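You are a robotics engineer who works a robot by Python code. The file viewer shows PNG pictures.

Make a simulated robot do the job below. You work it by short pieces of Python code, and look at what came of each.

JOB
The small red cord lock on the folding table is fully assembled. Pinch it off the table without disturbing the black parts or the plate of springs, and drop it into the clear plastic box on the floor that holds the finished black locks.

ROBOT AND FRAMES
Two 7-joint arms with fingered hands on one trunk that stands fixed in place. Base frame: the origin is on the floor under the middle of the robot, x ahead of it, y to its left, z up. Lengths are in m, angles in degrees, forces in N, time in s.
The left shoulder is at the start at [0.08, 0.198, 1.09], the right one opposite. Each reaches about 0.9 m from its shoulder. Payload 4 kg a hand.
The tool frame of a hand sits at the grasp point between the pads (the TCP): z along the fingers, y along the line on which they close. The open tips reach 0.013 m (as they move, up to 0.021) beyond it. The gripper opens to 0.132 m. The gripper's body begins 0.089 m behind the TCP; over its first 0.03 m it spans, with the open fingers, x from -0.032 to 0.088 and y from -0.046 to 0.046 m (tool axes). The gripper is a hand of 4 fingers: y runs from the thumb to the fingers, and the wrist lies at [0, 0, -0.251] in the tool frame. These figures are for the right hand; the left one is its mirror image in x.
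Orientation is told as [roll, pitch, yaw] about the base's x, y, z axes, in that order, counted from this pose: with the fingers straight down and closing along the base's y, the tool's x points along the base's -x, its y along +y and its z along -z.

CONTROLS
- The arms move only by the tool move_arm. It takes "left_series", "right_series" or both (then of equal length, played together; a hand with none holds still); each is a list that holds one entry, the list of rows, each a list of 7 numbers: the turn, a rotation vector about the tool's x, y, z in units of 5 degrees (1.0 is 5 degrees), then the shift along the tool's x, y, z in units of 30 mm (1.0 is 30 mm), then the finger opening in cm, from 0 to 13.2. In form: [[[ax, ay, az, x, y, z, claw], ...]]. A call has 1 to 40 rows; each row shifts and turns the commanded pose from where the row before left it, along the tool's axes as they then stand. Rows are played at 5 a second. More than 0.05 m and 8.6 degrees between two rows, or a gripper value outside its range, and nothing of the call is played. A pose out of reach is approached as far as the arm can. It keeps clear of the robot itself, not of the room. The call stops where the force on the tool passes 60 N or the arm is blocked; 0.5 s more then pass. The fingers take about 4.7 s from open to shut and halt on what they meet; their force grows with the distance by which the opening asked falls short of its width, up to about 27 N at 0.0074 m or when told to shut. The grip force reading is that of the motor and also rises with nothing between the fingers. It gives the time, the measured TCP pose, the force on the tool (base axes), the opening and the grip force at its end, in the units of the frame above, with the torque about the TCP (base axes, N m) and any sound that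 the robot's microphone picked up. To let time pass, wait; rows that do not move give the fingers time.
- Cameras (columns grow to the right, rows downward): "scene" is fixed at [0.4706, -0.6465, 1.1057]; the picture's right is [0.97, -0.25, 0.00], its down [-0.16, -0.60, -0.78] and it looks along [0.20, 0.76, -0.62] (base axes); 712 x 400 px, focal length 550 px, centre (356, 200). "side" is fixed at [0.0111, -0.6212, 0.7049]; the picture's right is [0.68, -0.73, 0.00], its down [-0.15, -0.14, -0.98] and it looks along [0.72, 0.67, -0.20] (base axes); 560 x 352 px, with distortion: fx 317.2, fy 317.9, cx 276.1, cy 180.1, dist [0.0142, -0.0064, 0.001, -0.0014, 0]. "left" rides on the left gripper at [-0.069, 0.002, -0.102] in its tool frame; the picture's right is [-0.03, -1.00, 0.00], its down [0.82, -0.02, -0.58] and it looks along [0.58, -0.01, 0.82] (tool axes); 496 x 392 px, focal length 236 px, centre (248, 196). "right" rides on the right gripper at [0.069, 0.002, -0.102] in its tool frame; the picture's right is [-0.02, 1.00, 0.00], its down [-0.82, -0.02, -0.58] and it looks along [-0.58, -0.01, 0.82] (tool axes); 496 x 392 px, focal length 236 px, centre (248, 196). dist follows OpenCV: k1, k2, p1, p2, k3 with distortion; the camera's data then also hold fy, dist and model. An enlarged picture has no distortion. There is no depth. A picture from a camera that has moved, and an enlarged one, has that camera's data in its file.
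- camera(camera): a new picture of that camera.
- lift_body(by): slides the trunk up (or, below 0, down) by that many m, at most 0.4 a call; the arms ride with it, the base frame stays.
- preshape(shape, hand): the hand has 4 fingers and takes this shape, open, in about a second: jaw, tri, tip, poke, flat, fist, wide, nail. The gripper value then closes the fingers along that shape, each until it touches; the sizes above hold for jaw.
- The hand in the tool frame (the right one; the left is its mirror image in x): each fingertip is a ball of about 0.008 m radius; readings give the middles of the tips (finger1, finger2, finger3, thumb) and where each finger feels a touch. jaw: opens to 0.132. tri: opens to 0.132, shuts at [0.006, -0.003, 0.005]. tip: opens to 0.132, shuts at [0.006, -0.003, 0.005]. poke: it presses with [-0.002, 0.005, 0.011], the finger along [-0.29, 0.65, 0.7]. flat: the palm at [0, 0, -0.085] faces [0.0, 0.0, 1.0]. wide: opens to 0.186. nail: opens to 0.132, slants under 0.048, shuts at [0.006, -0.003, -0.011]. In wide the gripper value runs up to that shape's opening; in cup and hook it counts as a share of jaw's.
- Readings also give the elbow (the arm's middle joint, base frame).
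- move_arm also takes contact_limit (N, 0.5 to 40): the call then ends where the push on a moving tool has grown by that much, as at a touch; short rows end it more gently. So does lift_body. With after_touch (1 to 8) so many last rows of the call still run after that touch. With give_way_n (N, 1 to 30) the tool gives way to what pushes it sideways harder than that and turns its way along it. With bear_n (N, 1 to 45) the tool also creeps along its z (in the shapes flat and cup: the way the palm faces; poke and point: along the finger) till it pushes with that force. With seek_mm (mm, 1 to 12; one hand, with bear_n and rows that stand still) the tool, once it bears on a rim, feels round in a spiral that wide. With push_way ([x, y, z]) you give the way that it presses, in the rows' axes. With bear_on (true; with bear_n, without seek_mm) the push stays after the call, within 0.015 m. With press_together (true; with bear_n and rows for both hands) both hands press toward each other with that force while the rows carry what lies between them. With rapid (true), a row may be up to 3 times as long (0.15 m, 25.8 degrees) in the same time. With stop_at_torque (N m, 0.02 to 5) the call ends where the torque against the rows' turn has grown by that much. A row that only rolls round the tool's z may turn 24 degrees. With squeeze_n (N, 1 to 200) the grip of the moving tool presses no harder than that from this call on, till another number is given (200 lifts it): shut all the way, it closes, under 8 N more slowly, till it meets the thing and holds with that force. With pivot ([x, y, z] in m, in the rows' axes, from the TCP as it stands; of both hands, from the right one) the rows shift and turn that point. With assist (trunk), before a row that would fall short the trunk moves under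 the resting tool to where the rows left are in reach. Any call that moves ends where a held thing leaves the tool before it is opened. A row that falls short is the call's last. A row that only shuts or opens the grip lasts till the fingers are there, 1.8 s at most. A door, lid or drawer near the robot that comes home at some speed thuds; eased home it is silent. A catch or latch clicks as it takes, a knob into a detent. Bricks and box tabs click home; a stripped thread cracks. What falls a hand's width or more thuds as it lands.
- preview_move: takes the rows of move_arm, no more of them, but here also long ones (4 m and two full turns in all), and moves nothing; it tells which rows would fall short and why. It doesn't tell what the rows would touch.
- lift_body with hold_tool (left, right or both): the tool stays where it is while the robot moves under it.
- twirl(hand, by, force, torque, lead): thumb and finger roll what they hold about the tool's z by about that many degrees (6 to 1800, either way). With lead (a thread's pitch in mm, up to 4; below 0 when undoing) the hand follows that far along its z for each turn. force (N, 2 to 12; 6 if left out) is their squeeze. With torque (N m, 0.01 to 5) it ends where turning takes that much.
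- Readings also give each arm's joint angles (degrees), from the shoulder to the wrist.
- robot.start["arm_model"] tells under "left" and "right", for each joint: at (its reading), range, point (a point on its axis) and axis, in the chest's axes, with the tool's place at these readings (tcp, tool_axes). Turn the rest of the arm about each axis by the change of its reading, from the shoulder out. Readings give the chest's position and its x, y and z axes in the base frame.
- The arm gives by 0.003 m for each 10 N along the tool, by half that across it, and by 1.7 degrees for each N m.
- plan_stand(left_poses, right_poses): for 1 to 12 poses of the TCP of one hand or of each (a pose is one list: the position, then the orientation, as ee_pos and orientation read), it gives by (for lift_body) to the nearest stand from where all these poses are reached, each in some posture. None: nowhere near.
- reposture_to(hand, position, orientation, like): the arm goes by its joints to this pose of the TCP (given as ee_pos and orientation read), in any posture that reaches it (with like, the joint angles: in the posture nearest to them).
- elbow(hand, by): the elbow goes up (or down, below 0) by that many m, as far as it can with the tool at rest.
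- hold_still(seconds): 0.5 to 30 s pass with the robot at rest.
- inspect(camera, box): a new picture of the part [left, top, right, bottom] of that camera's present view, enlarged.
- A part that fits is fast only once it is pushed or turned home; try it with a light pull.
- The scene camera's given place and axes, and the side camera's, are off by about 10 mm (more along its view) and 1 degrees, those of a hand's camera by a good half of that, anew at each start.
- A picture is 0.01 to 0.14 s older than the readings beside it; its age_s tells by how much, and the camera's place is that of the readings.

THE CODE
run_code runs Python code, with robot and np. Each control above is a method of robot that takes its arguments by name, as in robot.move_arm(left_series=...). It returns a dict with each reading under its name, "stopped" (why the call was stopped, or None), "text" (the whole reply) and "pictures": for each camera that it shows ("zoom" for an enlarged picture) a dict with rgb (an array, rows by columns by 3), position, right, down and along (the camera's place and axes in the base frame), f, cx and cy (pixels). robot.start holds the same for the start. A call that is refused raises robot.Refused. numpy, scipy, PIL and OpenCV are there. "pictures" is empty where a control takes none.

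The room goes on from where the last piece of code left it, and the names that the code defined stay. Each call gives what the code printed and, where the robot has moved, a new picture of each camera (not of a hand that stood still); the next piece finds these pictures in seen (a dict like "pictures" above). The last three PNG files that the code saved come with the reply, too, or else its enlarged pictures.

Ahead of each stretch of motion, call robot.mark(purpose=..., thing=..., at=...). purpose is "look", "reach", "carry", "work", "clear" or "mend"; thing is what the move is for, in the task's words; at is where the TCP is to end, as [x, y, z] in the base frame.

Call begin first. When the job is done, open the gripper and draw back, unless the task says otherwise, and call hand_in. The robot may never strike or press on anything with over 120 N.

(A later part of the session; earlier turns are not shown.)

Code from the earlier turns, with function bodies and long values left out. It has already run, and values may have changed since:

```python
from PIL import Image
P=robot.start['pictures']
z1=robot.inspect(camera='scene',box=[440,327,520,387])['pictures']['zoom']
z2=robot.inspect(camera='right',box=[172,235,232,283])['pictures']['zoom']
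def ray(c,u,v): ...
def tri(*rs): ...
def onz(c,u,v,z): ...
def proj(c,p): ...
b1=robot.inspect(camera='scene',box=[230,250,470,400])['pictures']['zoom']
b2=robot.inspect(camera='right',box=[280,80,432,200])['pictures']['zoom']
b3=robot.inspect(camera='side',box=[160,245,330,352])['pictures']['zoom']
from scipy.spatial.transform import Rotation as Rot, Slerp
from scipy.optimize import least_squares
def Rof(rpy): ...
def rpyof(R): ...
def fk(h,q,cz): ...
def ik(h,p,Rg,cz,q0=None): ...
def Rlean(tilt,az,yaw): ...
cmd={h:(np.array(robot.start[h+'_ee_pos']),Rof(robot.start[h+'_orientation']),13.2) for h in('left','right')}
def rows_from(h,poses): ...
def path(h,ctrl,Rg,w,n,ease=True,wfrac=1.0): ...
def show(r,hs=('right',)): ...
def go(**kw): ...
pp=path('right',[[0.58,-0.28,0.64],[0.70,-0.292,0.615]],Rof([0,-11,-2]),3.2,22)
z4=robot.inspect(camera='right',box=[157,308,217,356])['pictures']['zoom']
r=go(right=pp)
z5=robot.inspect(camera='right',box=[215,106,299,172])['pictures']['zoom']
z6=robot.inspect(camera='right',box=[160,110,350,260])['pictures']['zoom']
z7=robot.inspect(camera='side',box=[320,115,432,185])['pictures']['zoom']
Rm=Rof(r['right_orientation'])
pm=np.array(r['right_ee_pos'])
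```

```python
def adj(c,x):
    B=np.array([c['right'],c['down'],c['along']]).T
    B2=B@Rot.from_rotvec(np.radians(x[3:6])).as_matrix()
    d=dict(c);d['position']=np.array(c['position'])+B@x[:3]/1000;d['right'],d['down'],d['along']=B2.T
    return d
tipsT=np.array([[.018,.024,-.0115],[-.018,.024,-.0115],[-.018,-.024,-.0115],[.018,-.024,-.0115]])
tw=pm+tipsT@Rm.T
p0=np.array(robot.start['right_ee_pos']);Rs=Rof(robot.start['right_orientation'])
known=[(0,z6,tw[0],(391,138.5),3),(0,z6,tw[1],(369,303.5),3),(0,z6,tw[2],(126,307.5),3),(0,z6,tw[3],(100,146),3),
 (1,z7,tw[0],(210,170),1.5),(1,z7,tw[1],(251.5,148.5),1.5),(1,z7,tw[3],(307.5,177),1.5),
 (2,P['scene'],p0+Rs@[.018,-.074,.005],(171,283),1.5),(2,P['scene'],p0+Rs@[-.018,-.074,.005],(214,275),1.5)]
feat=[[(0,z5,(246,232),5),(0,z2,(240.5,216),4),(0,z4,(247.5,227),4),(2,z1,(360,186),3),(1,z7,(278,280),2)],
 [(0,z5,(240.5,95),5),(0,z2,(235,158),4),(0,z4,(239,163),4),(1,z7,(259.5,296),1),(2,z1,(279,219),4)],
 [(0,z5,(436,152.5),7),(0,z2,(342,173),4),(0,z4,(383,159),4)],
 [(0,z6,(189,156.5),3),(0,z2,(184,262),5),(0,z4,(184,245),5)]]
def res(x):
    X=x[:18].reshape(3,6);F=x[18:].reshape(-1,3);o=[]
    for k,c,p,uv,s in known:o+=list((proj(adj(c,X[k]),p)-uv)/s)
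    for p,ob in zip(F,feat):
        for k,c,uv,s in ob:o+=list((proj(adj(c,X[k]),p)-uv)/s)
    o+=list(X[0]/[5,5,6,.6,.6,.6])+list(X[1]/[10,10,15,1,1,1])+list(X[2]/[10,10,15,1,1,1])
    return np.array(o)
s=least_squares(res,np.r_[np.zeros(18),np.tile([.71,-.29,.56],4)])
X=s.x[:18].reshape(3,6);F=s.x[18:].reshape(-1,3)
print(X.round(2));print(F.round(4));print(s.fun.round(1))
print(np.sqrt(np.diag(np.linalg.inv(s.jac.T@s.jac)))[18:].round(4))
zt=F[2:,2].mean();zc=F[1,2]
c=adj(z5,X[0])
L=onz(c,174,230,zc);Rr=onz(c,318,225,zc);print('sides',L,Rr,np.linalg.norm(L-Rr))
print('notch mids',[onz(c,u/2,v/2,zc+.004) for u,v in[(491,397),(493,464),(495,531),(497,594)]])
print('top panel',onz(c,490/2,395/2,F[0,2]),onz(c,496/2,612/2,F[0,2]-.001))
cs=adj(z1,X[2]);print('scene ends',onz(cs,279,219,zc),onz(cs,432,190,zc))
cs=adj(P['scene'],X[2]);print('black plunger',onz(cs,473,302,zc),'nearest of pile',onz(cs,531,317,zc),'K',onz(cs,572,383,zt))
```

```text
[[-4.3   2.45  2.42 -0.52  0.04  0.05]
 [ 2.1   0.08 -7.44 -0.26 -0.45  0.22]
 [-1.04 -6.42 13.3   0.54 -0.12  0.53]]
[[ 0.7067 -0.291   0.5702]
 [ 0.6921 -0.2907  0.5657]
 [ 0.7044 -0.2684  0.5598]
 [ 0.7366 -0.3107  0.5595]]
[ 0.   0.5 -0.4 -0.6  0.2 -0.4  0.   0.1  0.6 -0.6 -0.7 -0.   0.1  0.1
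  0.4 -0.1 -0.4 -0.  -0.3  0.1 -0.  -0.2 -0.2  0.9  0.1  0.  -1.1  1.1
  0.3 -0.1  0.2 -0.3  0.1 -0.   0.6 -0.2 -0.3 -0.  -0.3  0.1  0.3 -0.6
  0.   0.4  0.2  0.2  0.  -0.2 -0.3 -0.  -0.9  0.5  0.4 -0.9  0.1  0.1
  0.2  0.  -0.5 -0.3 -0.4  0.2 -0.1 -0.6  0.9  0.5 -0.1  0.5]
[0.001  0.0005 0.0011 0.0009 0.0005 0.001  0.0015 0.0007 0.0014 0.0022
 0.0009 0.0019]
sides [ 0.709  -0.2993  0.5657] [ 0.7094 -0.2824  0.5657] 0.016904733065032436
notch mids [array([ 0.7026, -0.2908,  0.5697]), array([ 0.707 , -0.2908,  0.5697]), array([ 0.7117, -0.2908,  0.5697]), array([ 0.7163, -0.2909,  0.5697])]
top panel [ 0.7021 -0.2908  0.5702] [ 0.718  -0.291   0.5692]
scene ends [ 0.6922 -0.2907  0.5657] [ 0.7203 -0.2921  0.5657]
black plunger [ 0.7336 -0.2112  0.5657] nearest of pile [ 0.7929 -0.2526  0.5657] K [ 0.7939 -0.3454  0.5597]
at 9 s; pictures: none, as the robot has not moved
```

```python
cmd['right']=(pm,Rm,3.2)
Rg=Rof([0,-10,-1])
pg=np.array([0.709,-0.291,0.5735])-Rg@np.array([.018,0,-.0115]);print(pg)
pp=path('right',[pg+[-0.004,0,0.03],pg],Rg,3.2,9)
pv=robot.preview_move(right_series=[rows_from('right',pp)])['text'];print(pv)
if pv.startswith('every'):
    robot.mark(purpose='reach',thing='small red cord lock',at=[float(v) for v in pg-[0,0,.004]])
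    r=go(right=pp);show(r)
    z8=robot.inspect(camera='right',box=[160,90,350,240])['pictures']['zoom']
    z9=robot.inspect(camera='side',box=[335,140,425,196])['pictures']['zoom']
    for i,z in enumerate([z8,z9]):
        Image.fromarray(z['rgb']).resize((z['rgb'].shape[1]*2,z['rgb'].shape[0]*2),Image.LANCZOS).save(f'z{i}.png')
```

```text
[ 0.72872049 -0.29134422  0.56530038]
every row is in reach
right fingertips at the last pose, as now bent (base frame): [[0.709, -0.267, 0.573], [0.745, -0.267, 0.58], [0.744, -0.315, 0.579], [0.708, -0.315, 0.573]]
stopped None t 10.8 chest [0.0022, -0.0005, 0.9647]
  right_ee_pos [0.7293, -0.2906, 0.5661]
  right_orientation [0.2, -10.1, -1.3]
  right_wrist_force [0.6, -0.4, -0.1]
  right_wrist_torque [0.0, 0.02, 0.0]
  right_width 0.0296
  right_finger_force 0.0
  right_shape nail
  right_fingertips [[0.0183, 0.0236, -0.0117], [-0.0183, 0.0241, -0.0114], [-0.017, -0.0244, -0.0109], [0.0188, -0.0247, -0.012]]
  right_joint angles [8.7, 52.6, 14.3, 26.9, 150.2, 100.9, 51.3]
  right_elbow [0.3791, -0.2418, 0.8305]
  right joints allow a turn about the tool's z of [120.0, -220.0]
at 11 s; pictures: scene, right, side, z0.png, z1.png
```

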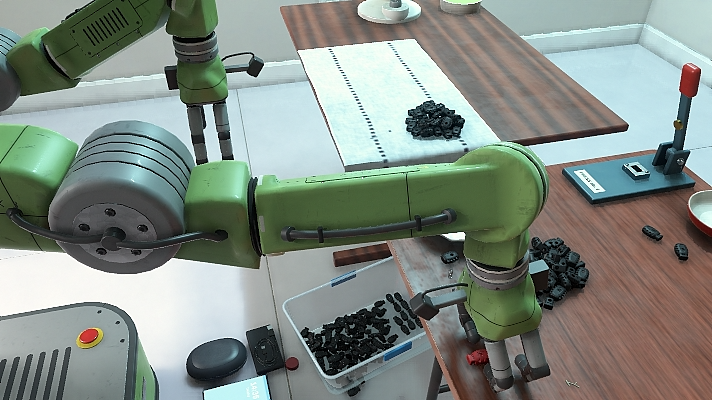

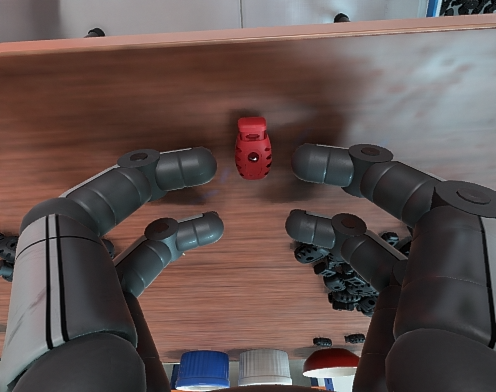

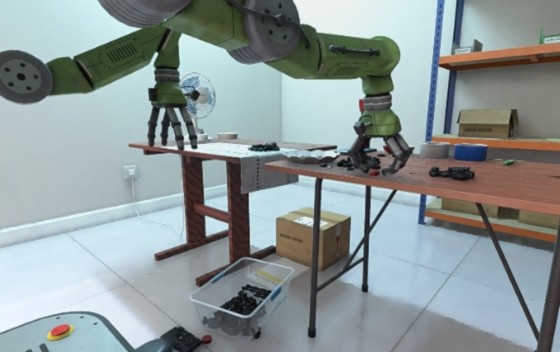

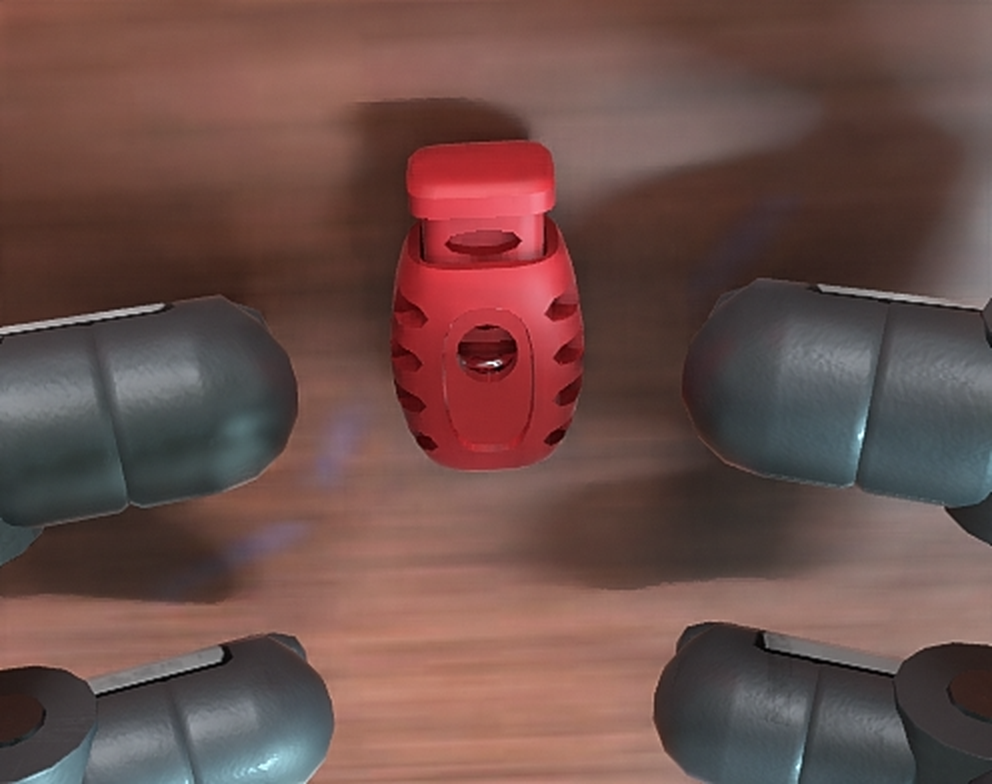

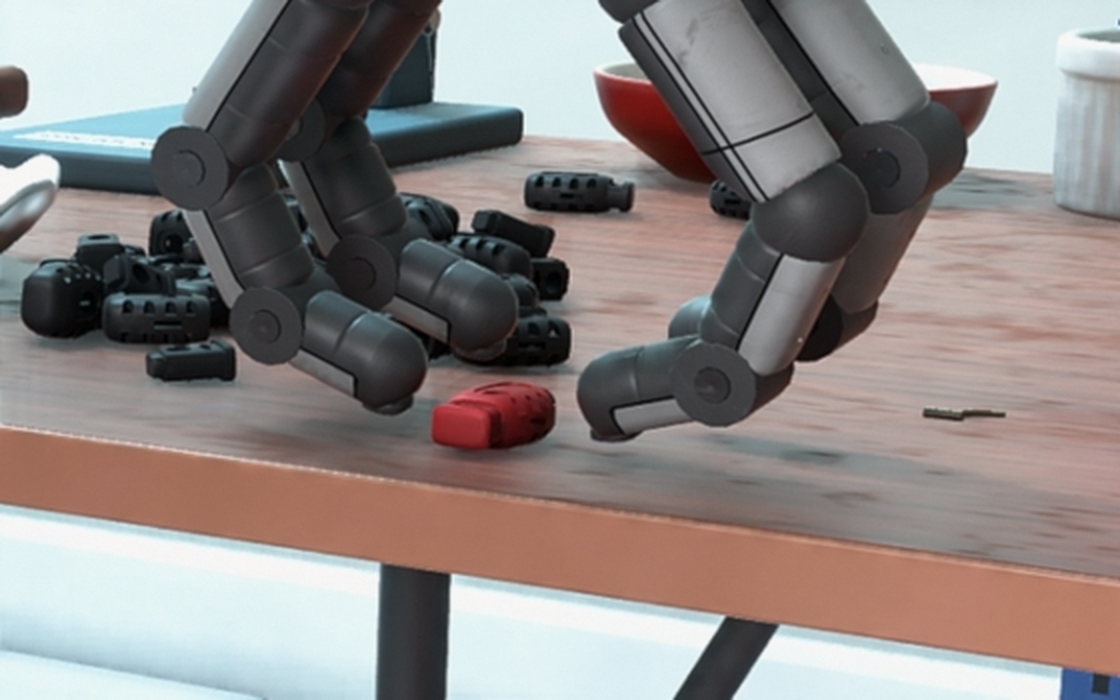

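```python
pm=np.array(r['right_ee_pos']);Rm=Rof(r['right_orientation'])
print('hole',tri(ray(adj(z5,X[0]),246,232),ray(adj(z8,X[0]),243.5,176.5),ray(adj(z1,X[2]),360,186)),'tips',pm+Rm@[.0185,0,-.0118])
cmd['right']=(pm,Rm,3.2)
pp=path('right',[pm+[-0.0006,0,-0.009]],Rm,3.2,8,ease=False)
r=go(right=pp,contact_limit=2.0);show(r)
print(r['text'][:400])
if r['stopped'] and abs(r['right_ee_pos'][2]-0.561)<0.004:
    robot.mark(purpose='reach',thing='small red cord lock',at=r['right_ee_pos'])
    r=robot.move_arm(right_series=[[[0,0,0,0,0,0,0.0]]*3],squeeze_n=5,bear_n=3,push_way=[float(v) for v in Rm.T@[0,0,-1]]);show(r)
z8=robot.inspect(camera='right',box=[160,90,350,240])['pictures']['zoom']
z9=robot.inspect(camera='side',box=[335,140,425,196])['pictures']['zoom']
for i,z in enumerate([z8,z9]):
    Image.fromarray(z['rgb']).resize((z['rgb'].shape[1]*2,z['rgb'].shape[0]*2),Image.LANCZOS).save(f'z{i}.png')
```

```text
hole (array([ 0.7062, -0.2914,  0.5707]), [0.0006, 0.0007, 0.0002]) tips [ 0.70902166 -0.29018102  0.57447278]
stopped stopped in row 6 (right hand): the force on the tool changed by as much as was asked; the commanded pose now lies on the row's line, as far along as the tool got t 12.4 chest [0.002, -0.0004, 0.9647]
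  right_ee_pos [0.7282, -0.2904, 0.5613]
  right_orientation [0.2, -10.0, -1.3]
  right_wrist_force [0.0, 0.2, 0.7]
  right_wrist_torque [0.0, 0.01, -0.02]
  right_width 0.0296
  right_finger_force 0.1
  right_shape nail
  right_fingertips [[0.0183, 0.0236, -0.0117], [-0.0183, 0.0241, -0.0114], [-0.017, -0.0244, -0.0109], [0.0188, -0.0247, -0.012]]
  right_touch [[0.0229, 0.019, -0.0029], None, None, None]
  right_joint angles [8.8, 53.4, 13.1, 26.5, 150.8, 99.8, 51.7]
  right_elbow [0.381, -0.2441, 0.8284]
  right joints allow a turn about the tool's z of [120.0, -220.0]
t: 12.4
left_ee_pos: [0.4354, 0.1419, 0.6307]
left_orientation: [0.0, 0.1, 0.0]
left_wrist_force: [-0.4, -0.3, -0.5]
left_wrist_torque: [-0.02, 0.03, 0.01]
left_width: 0.132
left_finger_force: 0.1
left_shape: jaw
left_fingertips: [[-0.0178, 0.0743, 0.0048], [0.0185, 0.0737, 0.0052], [0.0171, -0.0735, 0.0046], [-0.0181, -0.0739, 0.0053]]
left_joint angles: [-9.0, -32.7, 92.5, 58.4, 105.3, 164.4, -1
stopped None t 14.8 chest [0.0017, -0.0004, 0.9647]
  right_ee_pos [0.728, -0.2909, 0.5601]
  right_orientation [0.1, -10.0, -1.3]
  right_wrist_force [-0.7, -0.2, 1.9]
  right_mean force [-0.63, -0.19, 3.06]
  right_wrist_torque [0.01, 0.09, -0.01]
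  right_width 0.0074
  right_finger_force 5.0
  right_shape nail
  right_fingertips [[0.0179, 0.0132, -0.0111], [-0.0188, 0.0057, -0.0126], [-0.0181, -0.006, -0.0118], [0.0181, -0.015, -0.0109]]
  right_touch [[0.0186, 0.0077, -0.0105], None, None, [0.0188, -0.0086, -0.0087]]
  right_joint angles [8.8, 54.1, 12.3, 26.0, 151.0, 99.2, 52.0]
  right_elbow [0.3826, -0.2431, 0.8316]
  right joints allow a turn about the tool's z of [120.0, -220.0]
at 15 s; pictures: scene, right, side, z0.png, z1.png
```

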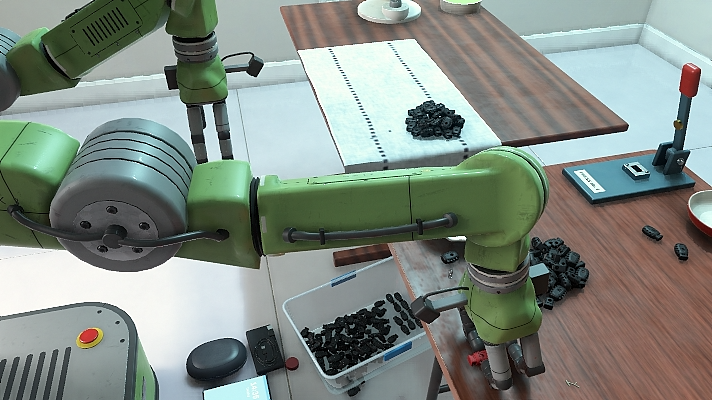

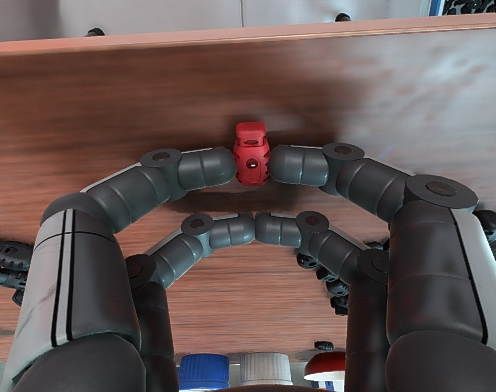

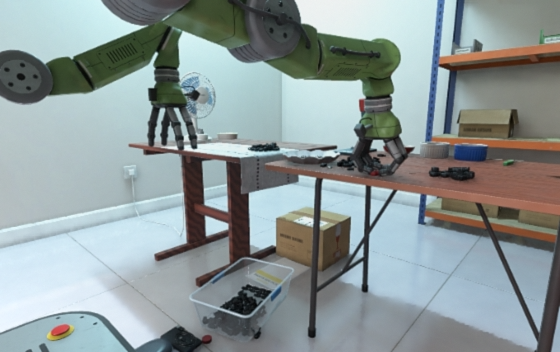

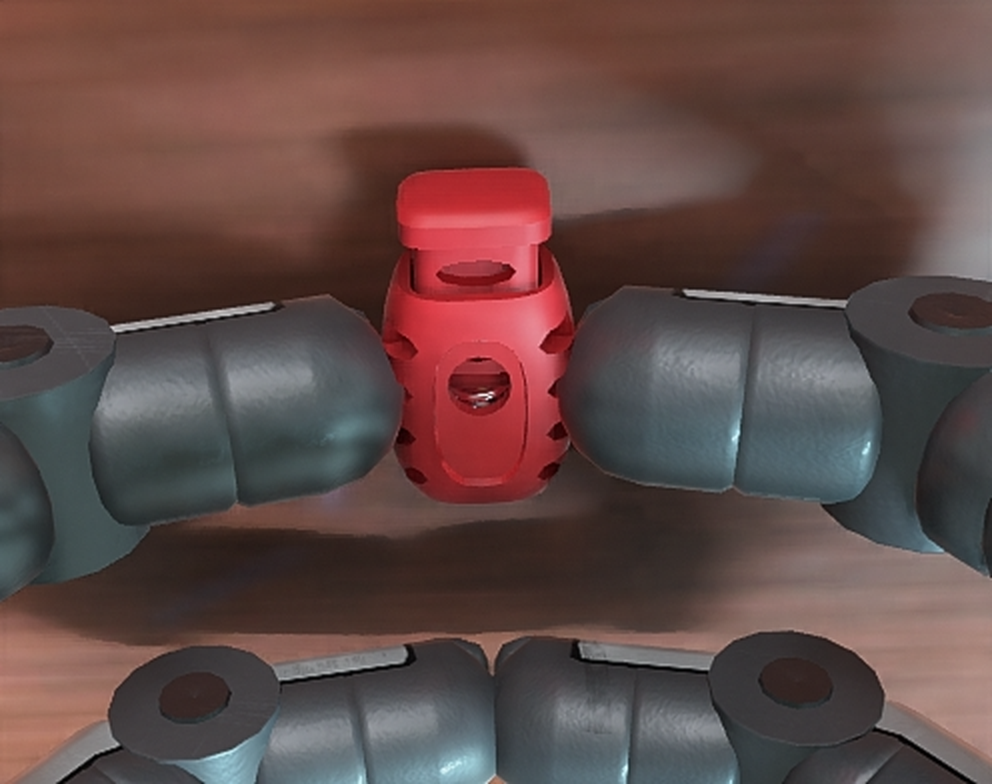

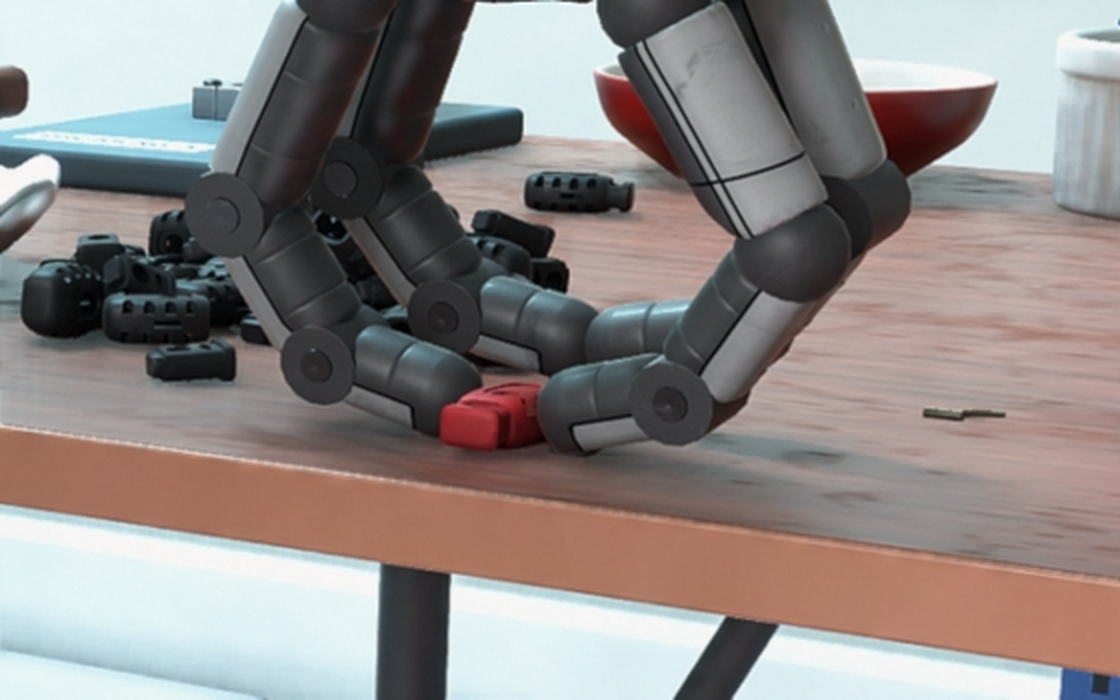

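```python
B1,B2,B3=adj(b1,X[2]),adj(b2,X[0]),adj(b3,X[1])
A_=tri(ray(B1,181,146),ray(B2,379,33),ray(B3,100,172));B_=tri(ray(B1,300,340),ray(B2,125,108),ray(B3,287,236))
C_=tri(ray(B2,160,375),ray(B3,438,80));D_=tri(ray(B2,364,330),ray(B3,275,43))
print(A_,B_,C_,D_,sep='\n')
SC,SD=adj(P['scene'],X[2]),adj(P['side'],X[1])
print('cloth',tri(ray(SC,346,216),ray(SD,241,194)),'corner',tri(ray(SC,344,165),ray(SD,241,158)),'edge',onz(SC,375,200,.56),onz(SC,456,398,.56))
print('pile',onz(B1,350,250,0.02),onz(B2,225,150,0.02))
pm=np.array(r['right_ee_pos']);Rm=Rof(r['right_orientation'])
cmd['right']=(pm,Rm,0.0)
robot.mark(purpose='carry',thing='small red cord lock',at=[0.655,0.145,0.125])
r=go(right=path('right',[pm+[0,0,0.04]],Rm,0.0,5,ease=False));show(r)
z8=robot.inspect(camera='right',box=[160,90,350,240])['pictures']['zoom']
z9=robot.inspect(camera='side',box=[335,130,425,186])['pictures']['zoom']
for i,z in enumerate([z8,z9]):
    Image.fromarray(z['rgb']).save(f'z{i}.png')
```

```text
(array([0.5203, 0.2553, 0.0973]), [0.0081, 0.0076, 0.004])
(array([0.5793, 0.03  , 0.102 ]), [0.0082, 0.0081, 0.0057])
(array([0.8918, 0.1106, 0.1082]), [0.0043, 0.0043])
(array([0.8387, 0.3411, 0.0994]), [0.0067, 0.0067])
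cloth (array([0.6484, 0.1313, 0.4535]), [0.0004, 0.0004]) corner (array([0.6465, 0.1253, 0.5709]), [0.0006, 0.0006]) edge [0.6742 0.0322 0.56  ] [ 0.6611 -0.3294  0.56  ]
pile [0.6547 0.1738 0.02  ] [0.655  0.1625 0.02  ]
stopped None t 16.0 chest [0.0021, -0.0005, 0.9647]
  right_ee_pos [0.73, -0.2916, 0.5984]
  right_orientation [0.1, -10.2, -1.3]
  right_wrist_force [-1.0, 0.7, -0.4]
  right_wrist_torque [0.0, 0.01, 0.0]
  right_width 0.0069
  right_finger_force 2.8
  right_shape nail
  right_fingertips [[0.0179, 0.0132, -0.0111], [-0.0188, 0.0057, -0.0126], [-0.0181, -0.006, -0.0118], [0.0181, -0.015, -0.0109]]
  right_touch [[0.0181, 0.0068, -0.0102], None, None, [0.0185, -0.0096, -0.0088]]
  right_joint angles [8.8, 52.2, 18.4, 27.5, 147.5, 106.7, 48.7]
  right_elbow [0.3792, -0.2431, 0.8405]
  right joints allow a turn about the tool's z of [120.0, -220.0]
at 16 s; pictures: scene, right, side, z0.png, z1.png
```

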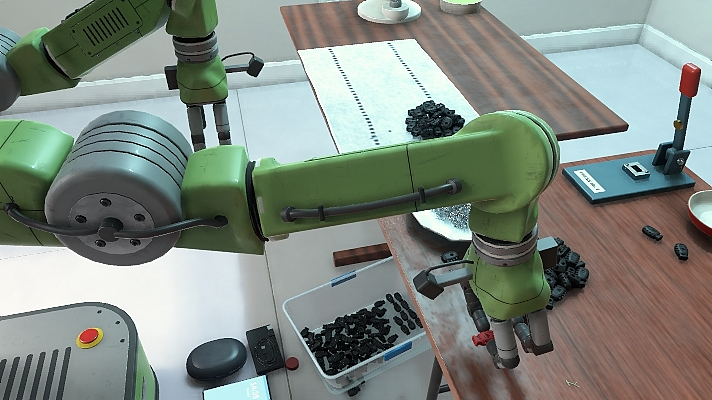

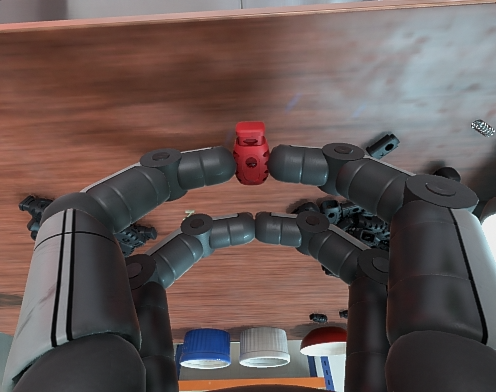

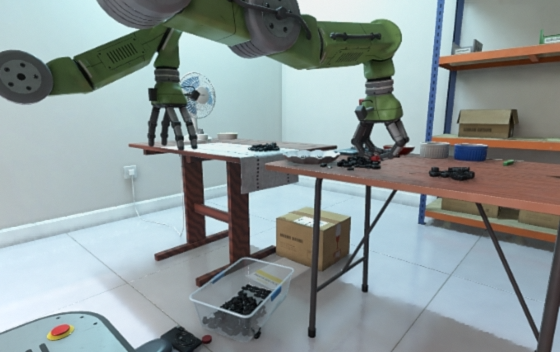

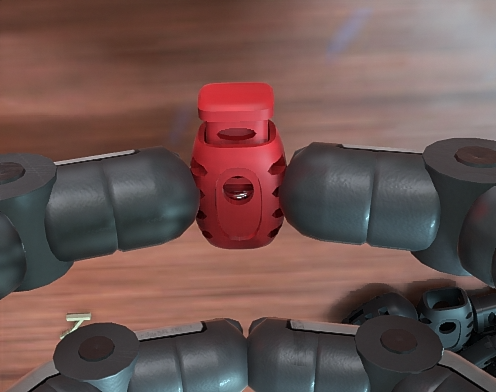

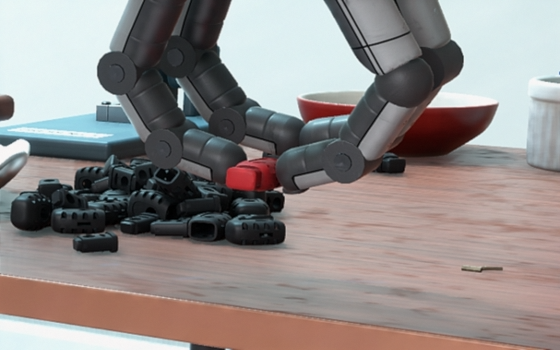

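```python
for h in cmd: cmd[h]=(np.array(r[h+'_ee_pos']),Rof(r[h+'_orientation']),cmd[h][2])
N=24
pr=path('right',[[0.60,-0.29,0.625],[0.54,-0.15,0.61],[0.535,0.085,0.575]],Rlean(15,32,25),0.0,N)
pl=path('left',[[0.435,0.24,0.631],[0.425,0.32,0.631]],Rof([0,0,25]),13.2,16);pl+= [pl[-1]]*(N-16)
print(robot.preview_move(right_series=[rows_from('right',pr)],left_series=[rows_from('left',pl)])['text'])
q=r['right_joint angles']
for p,R,w in pr:
    q,e=ik('right',p,R,0.9647,q);print(p.round(3),q.round(0),round(e,2))
print(np.abs(np.array(rows_from('right',pr))).max(0))
for tl in(22,25,28):
    q2,e=ik('right',np.array([0.668,0.17,0.12]),Rlean(tl,32,25),0.9647-0.35,q);print(tl,q2.round(0),e,fk('right',q2,0.6147)[2][5])
```

```text
left hand would fall short: row 7, 8, 9, 10, 11, 12 (row 7: the arm would meet the robot's body; short by 0.008 m and 1.0 degrees; another posture of the arm reaches the last pose; with assist the robot looks for a place from which the rows are in reach)
left fingertips at the last pose, as now bent (base frame): [[0.41, 0.394, 0.626], [0.377, 0.379, 0.626], [0.44, 0.245, 0.626], [0.472, 0.26, 0.626]]
right fingertips at the last pose, as now bent (base frame): [[0.508, 0.087, 0.584], [0.542, 0.096, 0.593], [0.548, 0.085, 0.593], [0.52, 0.062, 0.583]]
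[ 0.728 -0.292  0.599] [  9.  52.  18.  27. 148. 106.  49.] 0.0
[ 0.722 -0.291  0.6  ] [  9.  49.  21.  29. 147. 108.  47.] 0.0
[ 0.714 -0.291  0.602] [  9.  45.  25.  31. 146. 111.  45.] 0.0
[ 0.702 -0.289  0.604] [  9.  40.  29.  34. 144. 115.  43.] 0.0
[ 0.689 -0.286  0.606] [  9.  35.  34.  37. 143. 118.  40.] 0.0
[ 0.674 -0.281  0.608] [  9.  30.  39.  40. 141. 121.  37.] 0.0
[ 0.659 -0.273  0.61 ] [  9.  24.  43.  43. 139. 125.  34.] 0.0
[ 0.643 -0.263  0.611] [  8.  19.  47.  46. 138. 128.  32.] 0.0
[ 0.627 -0.25   0.612] [  7.  14.  51.  49. 137. 130.  30.] 0.0
[ 0.612 -0.233  0.612] [  6.   9.  54.  52. 136. 132.  29.] 0.0
[ 0.598 -0.214  0.611] [  4.   5.  57.  55. 135. 134.  28.] 0.0
[ 0.586 -0.191  0.61 ] [  1.   1.  59.  58. 134. 135.  28.] 0.0
[ 0.574 -0.165  0.608] [ -2.  -2.  60.  61. 134. 135.  30.] 0.0
[ 0.565 -0.138  0.605] [ -5.  -4.  60.  63. 133. 135.  31.] 0.0
[ 0.557 -0.108  0.602] [ -9.  -5.  59.  64. 133. 134.  34.] 0.0
[ 0.55  -0.078  0.598] [-13.  -5.  58.  65. 134. 133.  37.] 0.0
[ 0.545 -0.048  0.594] [-17.  -4.  57.  66. 134. 132.  40.] 0.0
[ 0.541 -0.018  0.59 ] [-20.  -3.  55.  65. 135. 130.  43.] 0.0
[0.539 0.01  0.586] [-24.  -1.  53.  64. 135. 129.  46.] 0.0
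[0.537 0.034 0.582] [-27.   1.  51.  63. 136. 127.  49.] 0.0
[0.536 0.055 0.579] [-29.   3.  50.  62. 137. 125.  51.] 0.0
[0.535 0.071 0.577] [-31.   5.  48.  61. 137. 124.  53.] 0.0
[0.535 0.081 0.576] [-32.   6.  47.  60. 138. 123.  54.] 0.0
[0.535 0.085 0.575] [-32.   7.  47.  60. 138. 122.  55.] 0.0
[0.09228825 0.05197543 0.31830793 0.48582682 1.02567225 0.2111971
 0.        ]
22 [-32.  66. -12.  20. 164.  59.  81.] 0.6117396898183072 [0.58186238 0.11655349 0.35432087]
25 [-32.  59.  -5.  23. 164.  60.  81.] 0.0009660150478632384 [0.57786283 0.11370599 0.3478444 ]
28 [-32.  49.   3.  28. 164.  61.  81.] 0.00032313349295184674 [0.56788082 0.10746803 0.34196978]
at 16 s; pictures: scene, side
```

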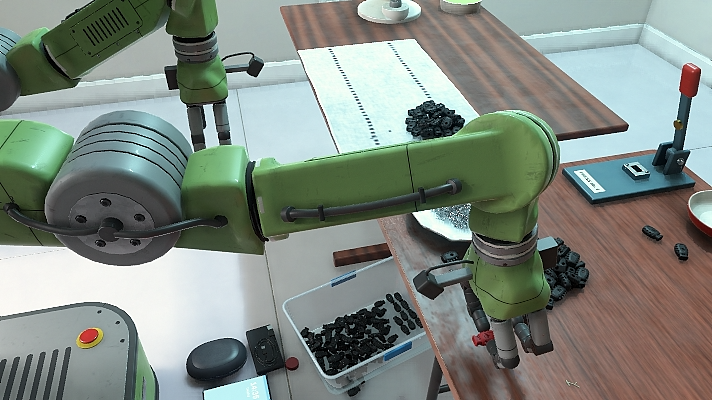

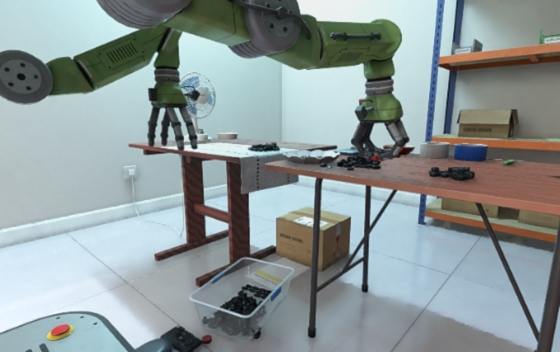

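```python
ok=False
for ctrl in ([[0.48,0.22,0.631],[0.455,0.35,0.631]],[[0.50,0.20,0.631],[0.47,0.36,0.631]],[[0.52,0.20,0.635],[0.485,0.37,0.64]]):
    pl=path('left',ctrl,Rof([0,0,25]),13.2,16);pl+= [pl[-1]]*(N-16)
    pv=robot.preview_move(right_series=[rows_from('right',pr)],left_series=[rows_from('left',pl)])['text'];print(ctrl,pv)
    if pv.startswith('every'): ok=True;break
if ok:
    robot.mark(purpose='carry',thing='small red cord lock',at=[0.655,0.155,0.12])
    r=go(right=pr,left=pl);show(r,('left','right'));print(r['trunk travel left (down, up)'])
```

```text
[[0.48, 0.22, 0.631], [0.455, 0.35, 0.631]] every row is in reach
left fingertips at the last pose, as now bent (base frame): [[0.44, 0.424, 0.626], [0.407, 0.409, 0.626], [0.47, 0.275, 0.626], [0.503, 0.29, 0.626]]
right fingertips at the last pose, as now bent (base frame): [[0.508, 0.087, 0.584], [0.542, 0.096, 0.593], [0.548, 0.085, 0.593], [0.52, 0.062, 0.583]]
stopped None t 21.7 chest [0.0021, 0.001, 0.9648]
  left_ee_pos [0.4557, 0.3502, 0.6311]
  left_orientation [0.1, 0.2, 24.6]
  left_wrist_force [0.4, 0.9, -0.5]
  left_wrist_torque [0.01, -0.02, 0.0]
  left_width 0.132
  left_finger_force 0.0
  left_shape jaw
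  left_fingertips [[-0.0178, 0.0743, 0.0048], [0.0185, 0.0737, 0.0052], [0.0171, -0.0735, 0.0046], [-0.0181, -0.0739, 0.0053]]
  left_joint angles [22.0, -18.9, 87.5, 48.3, 109.6, 159.7, -157.6]
  left_elbow [0.1866, 0.2394, 0.7833]
  right_ee_pos [0.5309, 0.0865, 0.5785]
  right_orientation [2.1, -14.5, 24.9]
  right_wrist_force [0.5, 0.4, 0.4]
  right_wrist_torque [0.0, -0.04, 0.0]
  right_width 0.0054
  right_finger_force 2.6
  right_shape nail
  right_fingertips [[0.0184, 0.0142, -0.0102], [-0.0182, 0.0062, -0.0103], [-0.0182, -0.0061, -0.0111], [0.0178, -0.0151, -0.0095]]
  right_touch [[0.0183, 0.0083, -0.0087], None, None, [0.0179, -0.0095, -0.009]]
  right_joint angles [-32.0, 6.0, 47.8, 60.6, 137.1, 123.9, 53.9]
  right_elbow [0.2271, -0.1037, 0.7289]
  left joints allow a turn about the tool's z of [20.0, -330.0]
  right joints allow a turn about the tool's z of [120.0, -230.0]
[-0.375, 0.465]
at 22 s; pictures: scene, right, left, side
```

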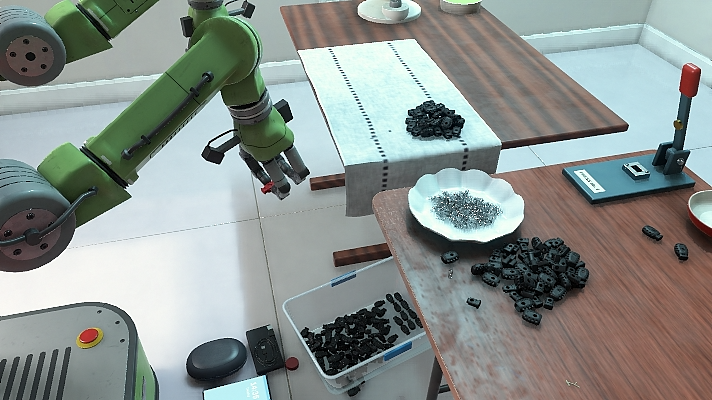

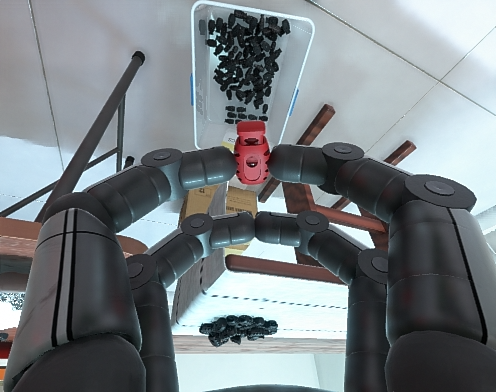

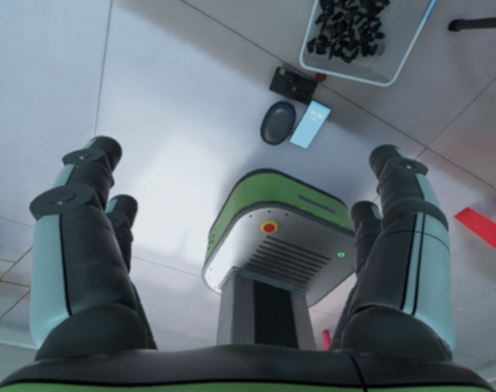

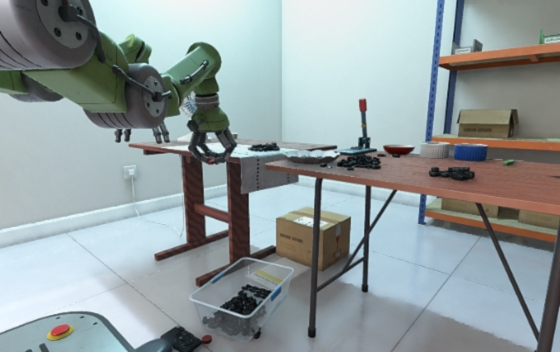

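```python
S3=dict(seen)
r=robot.lift_body(by=-0.36);show(r)
for h in cmd: cmd[h]=(np.array(r[h+'_ee_pos']),Rof(r[h+'_orientation']),cmd[h][2])
pr=path('right',[[0.63,0.15,0.185],[0.658,0.165,0.12]],Rlean(25,32,22),0.0,11)
print(robot.preview_move(right_series=[rows_from('right',pr)])['text'])
q=r['right_joint angles']
for p,R,w in pr:
    q,e=ik('right',p,R,r['chest position'][2],q);pts=fk('right',q,r['chest position'][2])[2]
    print(p.round(3),q.round(0),round(e,2),'wrist-cloth',np.linalg.norm(pts[5]-[.648,.131,.4535]).round(3),'cam',(p+R@[.095,0,-.1]).round(3))
```

```text
stopped None t 27.1 chest [0.0008, 0.0009, 0.6077]
  right_ee_pos [0.5307, 0.0851, 0.2162]
  right_orientation [2.1, -14.5, 24.9]
  right_wrist_force [0.1, 0.5, -0.2]
  right_wrist_torque [0.01, -0.02, 0.0]
  right_width 0.0052
  right_finger_force 2.7
  right_shape nail
  right_fingertips [[0.0179, 0.0136, -0.0101], [-0.0182, 0.0062, -0.0103], [-0.0182, -0.0061, -0.0111], [0.0178, -0.0151, -0.0095]]
  right_touch [[0.0183, 0.0083, -0.0085], None, None, [0.018, -0.0088, -0.0081]]
  right_joint angles [-32.0, 6.4, 46.5, 61.4, 137.2, 123.7, 54.0]
  right_elbow [0.2291, -0.1043, 0.3701]
every row is in reach
right fingertips at the last pose, as now bent (base frame): [[0.635, 0.169, 0.123], [0.667, 0.174, 0.138], [0.672, 0.163, 0.138], [0.645, 0.143, 0.121]]
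[0.535 0.088 0.215] [-32.   8.  45.  60. 138. 122.  55.] 0.0 wrist-cloth 0.184 cam [0.43  0.035 0.287]
[0.547 0.096 0.211] [-32.  11.  42.  59. 140. 119.  57.] 0.0 wrist-cloth 0.173 cam [0.442 0.043 0.282]
[0.565 0.107 0.204] [-32.  15.  38.  56. 143. 114.  60.] 0.0 wrist-cloth 0.157 cam [0.458 0.054 0.273]
[0.584 0.12  0.194] [-32.  20.  34.  52. 146. 108.  64.] 0.0 wrist-cloth 0.14 cam [0.475 0.066 0.261]
[0.603 0.132 0.183] [-32.  26.  29.  48. 149. 101.  67.] 0.0 wrist-cloth 0.127 cam [0.493 0.079 0.247]
[0.621 0.143 0.17 ] [-32.  31.  23.  44. 152.  93.  71.] 0.0 wrist-cloth 0.118 cam [0.509 0.089 0.231]
[0.635 0.151 0.156] [-32.  36.  18.  40. 155.  86.  74.] 0.0 wrist-cloth 0.116 cam [0.521 0.098 0.214]
[0.645 0.158 0.143] [-32.  40.  14.  37. 157.  79.  77.] 0.0 wrist-cloth 0.12 cam [0.531 0.104 0.198]
[0.653 0.162 0.131] [-32.  43.  10.  34. 159.  74.  79.] 0.0 wrist-cloth 0.126 cam [0.537 0.109 0.184]
[0.657 0.164 0.123] [-32.  46.   7.  32. 161.  70.  81.] 0.0 wrist-cloth 0.132 cam [0.54  0.111 0.175]
[0.658 0.165 0.12 ] [-32.  47.   6.  31. 161.  69.  81.] 0.0 wrist-cloth 0.134 cam [0.542 0.112 0.171]
at 27 s; pictures: scene, right, left, side
```

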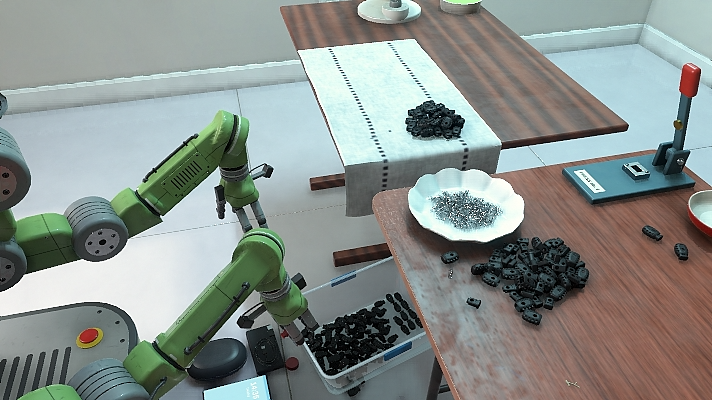

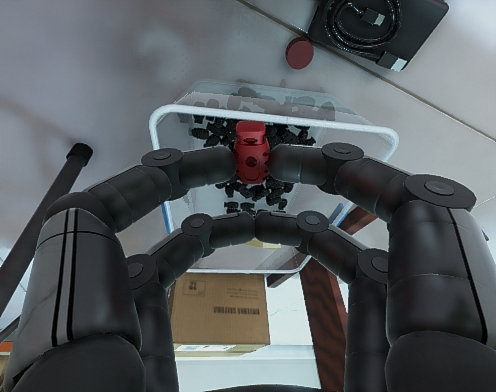

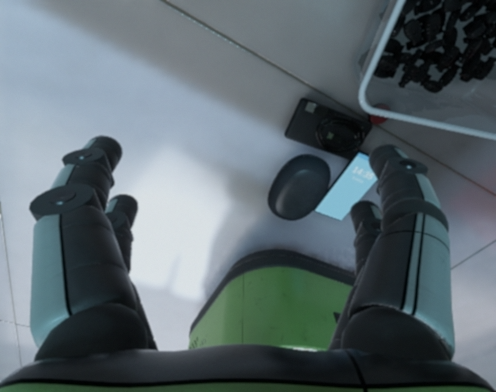

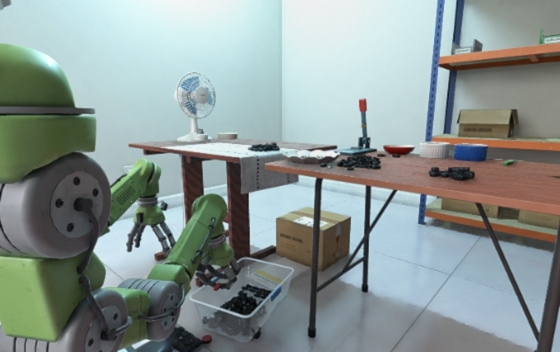

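```python
c=adj(seen['right'],X[0])
A_=tri(ray(c,395,135),ray(B1,181,146),ray(B3,100,172));B_=tri(ray(c,156,112),ray(B1,300,340),ray(B3,287,236))
print(A_,B_)
rim=max(A_[0][2],B_[0][2])
pr=path('right',[[0.615,0.143,0.172],[0.655,0.165,0.112]],Rlean(25,32,22),0.0,11)
pv=robot.preview_move(right_series=[rows_from('right',pr)])['text'];print(pv)
if pv.startswith('every') and rim<0.118:
    robot.mark(purpose='carry',thing='small red cord lock',at=[0.655,0.165,0.112])
    r=go(right=pr);show(r)
    za=robot.inspect(camera='scene',box=[230,250,470,400])['pictures']['zoom']
    zb=robot.inspect(camera='side',box=[160,235,330,342])['pictures']['zoom']
    for i,z in enumerate([za,zb]):Image.fromarray(z['rgb']).save(f'z{i}.png')
```

```text
(array([0.5257, 0.2694, 0.086 ]), [0.0064, 0.0054, 0.0012]) (array([0.5769, 0.0256, 0.1109]), [0.0068, 0.0077, 0.0099])
every row is in reach
right fingertips at the last pose, as now bent (base frame): [[0.632, 0.169, 0.115], [0.664, 0.174, 0.131], [0.669, 0.163, 0.13], [0.642, 0.143, 0.113]]
stopped None t 29.8 chest [0.0011, 0.0011, 0.6077]
  right_ee_pos [0.6556, 0.1635, 0.1129]
  right_orientation [4.4, -24.3, 21.0]
  right_wrist_force [0.6, -0.3, 0.6]
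  right_wrist_torque [0.02, -0.02, -0.01]
  right_width 0.0053
  right_finger_force 3.0
  right_shape nail
  right_fingertips [[0.0182, 0.014, -0.0094], [-0.0182, 0.0062, -0.0103], [-0.0182, -0.0061, -0.0111], [0.0184, -0.014, -0.0117]]
  right_touch [[0.0183, 0.0087, -0.0091], None, None, [0.0184, -0.0093, -0.0089]]
  right_joint angles [-32.3, 45.4, 6.2, 31.8, 160.8, 68.6, 81.6]
  right_elbow [0.3098, -0.0536, 0.4122]
  right joints allow a turn about the tool's z of [90.0, -250.0]
at 30 s; pictures: scene, right, side, z0.png, z1.png
```

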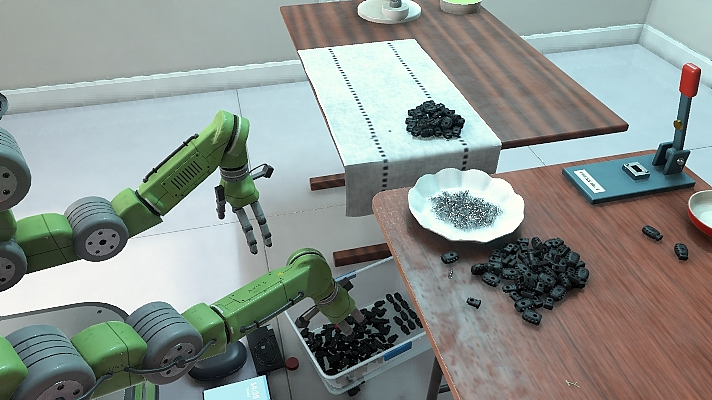

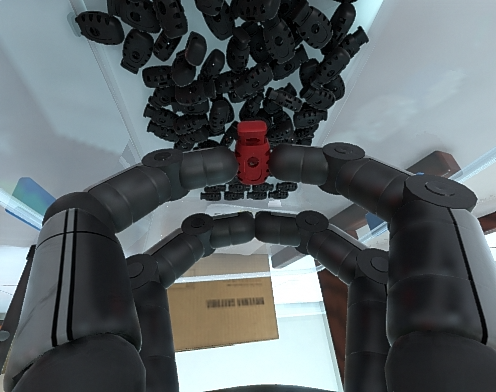

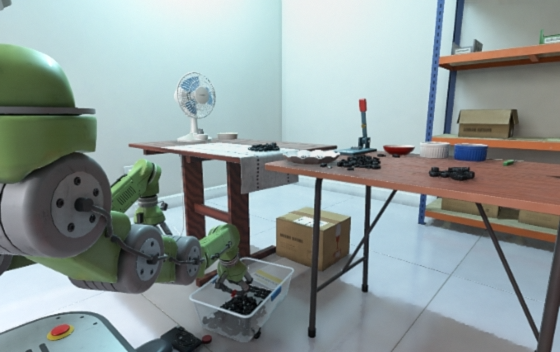

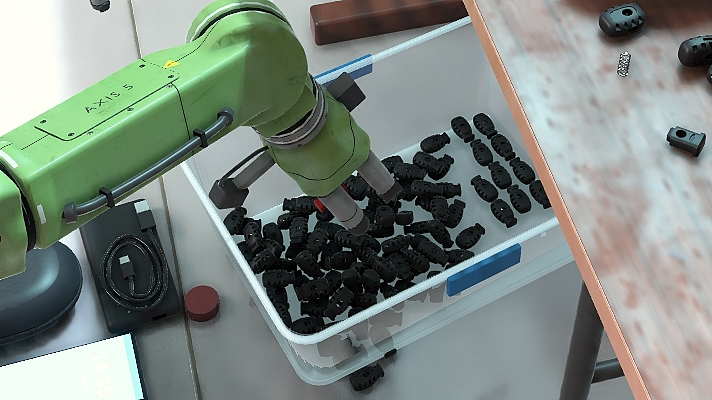

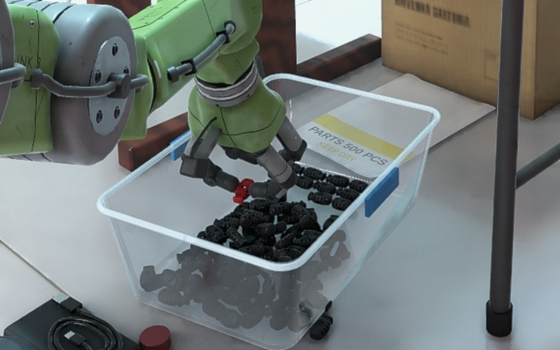

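```python
robot.mark(purpose='clear',thing='small red cord lock',at=[0.52,0.08,0.25])
r=robot.move_arm(right_series=[[[0,0,0,0,0,0,4.0]]]);show(r)
print([l for l in r['text'].split('\n') if not l.startswith(('left','right'))])
za=robot.inspect(camera='scene',box=[270,270,430,400])['pictures']['zoom']
zb=robot.inspect(camera='side',box=[160,235,330,342])['pictures']['zoom']
for i,z in enumerate([za,zb]):Image.fromarray(z['rgb']).save(f'z{i}.png')
```

```text
stopped None t 31.3 chest [0.001, 0.0011, 0.6077]
  right_ee_pos [0.6556, 0.1635, 0.113]
  right_orientation [4.3, -24.5, 20.9]
  right_wrist_force [-0.2, -0.1, -0.7]
  right_mean force [0.08, -0.03, -0.01]
  right_wrist_torque [0.0, 0.02, -0.03]
  right_width 0.0389
  right_finger_force 0.1
  right_shape nail
  right_fingertips [[0.0173, 0.0273, -0.0107], [-0.0178, 0.0279, -0.0115], [-0.0171, -0.0277, -0.0114], [0.0183, -0.027, -0.0107]]
  right_joint angles [-32.3, 45.3, 6.2, 31.9, 160.8, 68.6, 81.6]
  right_elbow [0.3098, -0.0536, 0.4122]
  right joints allow a turn about the tool's z of [90.0, -250.0]
['t: 31.3', 'trunk travel left (down, up): [-0.015, 0.825]', 'chest position: [0.001, 0.0011, 0.6077]', 'chest axes: [[1.0, 0.0, -0.0025], [0.0, 1.0, -0.0013], [0.0025, 0.0013, 1.0]]']
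at 31 s; pictures: scene, right, side, z0.png, z1.png
```

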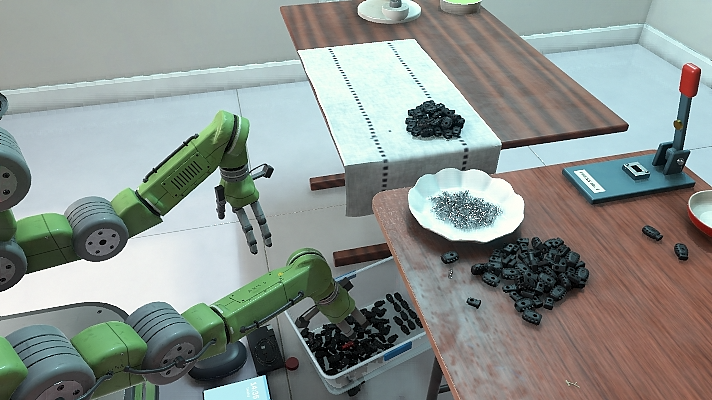

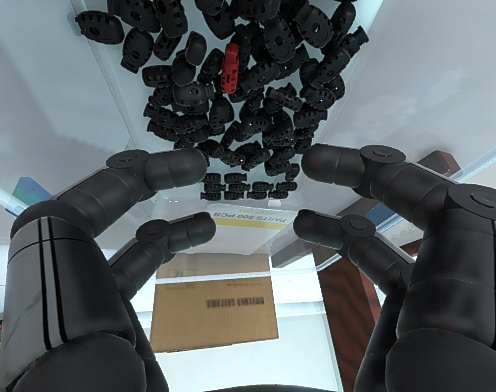

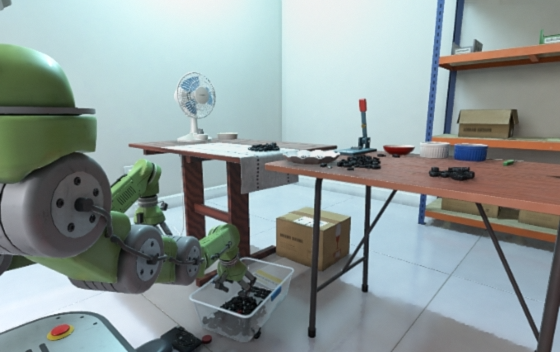

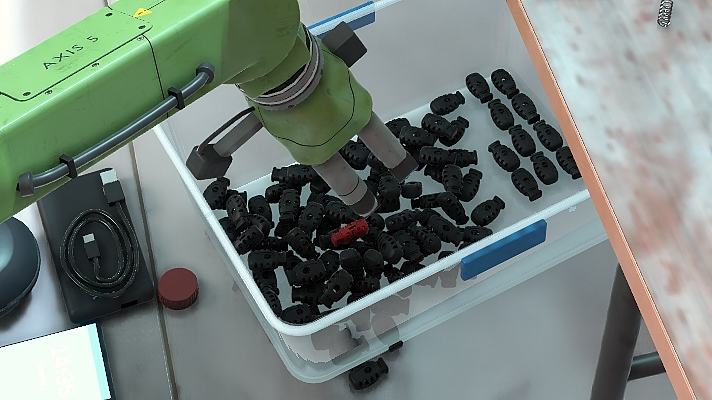

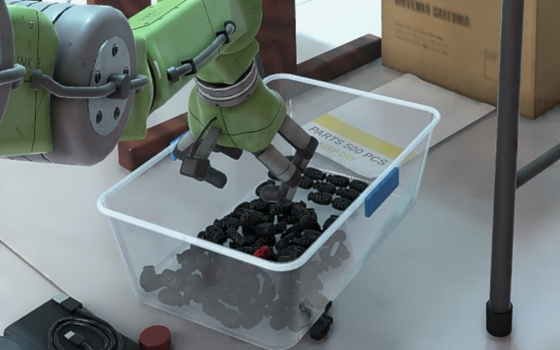

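```python
cmd['right']=(np.array(r['right_ee_pos']),Rof(r['right_orientation']),4.0)
pr=path('right',[[0.605,0.135,0.185],[0.515,0.075,0.27]],Rlean(15,32,24),11.0,14)
pv=robot.preview_move(right_series=[rows_from('right',pr)])['text'];print(pv)
if pv.startswith('every'):
    robot.mark(purpose='clear',thing='clear plastic box',at=[0.515,0.075,0.27])
    r=go(right=pr);show(r)
za=robot.inspect(camera='scene',box=[270,270,430,400])['pictures']['zoom']
now=robot.camera(camera='scene')['pictures']['scene']['rgb']
cmp_=np.hstack([P['scene']['rgb'][90:400,280:712],now[90:400,280:712]])
Image.fromarray(za['rgb']).save('z0.png');Image.fromarray(cmp_).resize((1512,542),Image.LANCZOS).save('z1.png')
```

```text
every row is in reach
right fingertips at the last pose, as now bent (base frame): [[0.485, 0.092, 0.276], [0.517, 0.106, 0.285], [0.54, 0.055, 0.283], [0.508, 0.041, 0.274]]
stopped None t 34.6 chest [0.0007, 0.0009, 0.6077]
  right_ee_pos [0.5146, 0.0736, 0.2695]
  right_orientation [2.3, -15.2, 23.8]
  right_wrist_force [0.5, -0.5, -0.4]
  right_wrist_torque [0.01, 0.01, -0.01]
  right_width 0.1078
  right_finger_force 0.0
  right_shape nail
  right_fingertips [[0.0183, 0.0617, 0.0059], [-0.0179, 0.0622, 0.0063], [-0.0181, -0.0621, 0.0056], [0.018, -0.0629, 0.0059]]
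  right_joint angles [-31.9, 2.4, 54.9, 64.9, 129.1, 136.0, 46.7]
  right_elbow [0.223, -0.1093, 0.3799]
  right joints allow a turn about the tool's z of [140.0, -230.0]
at 35 s; pictures: scene, right, side, z0.png, z1.png
```

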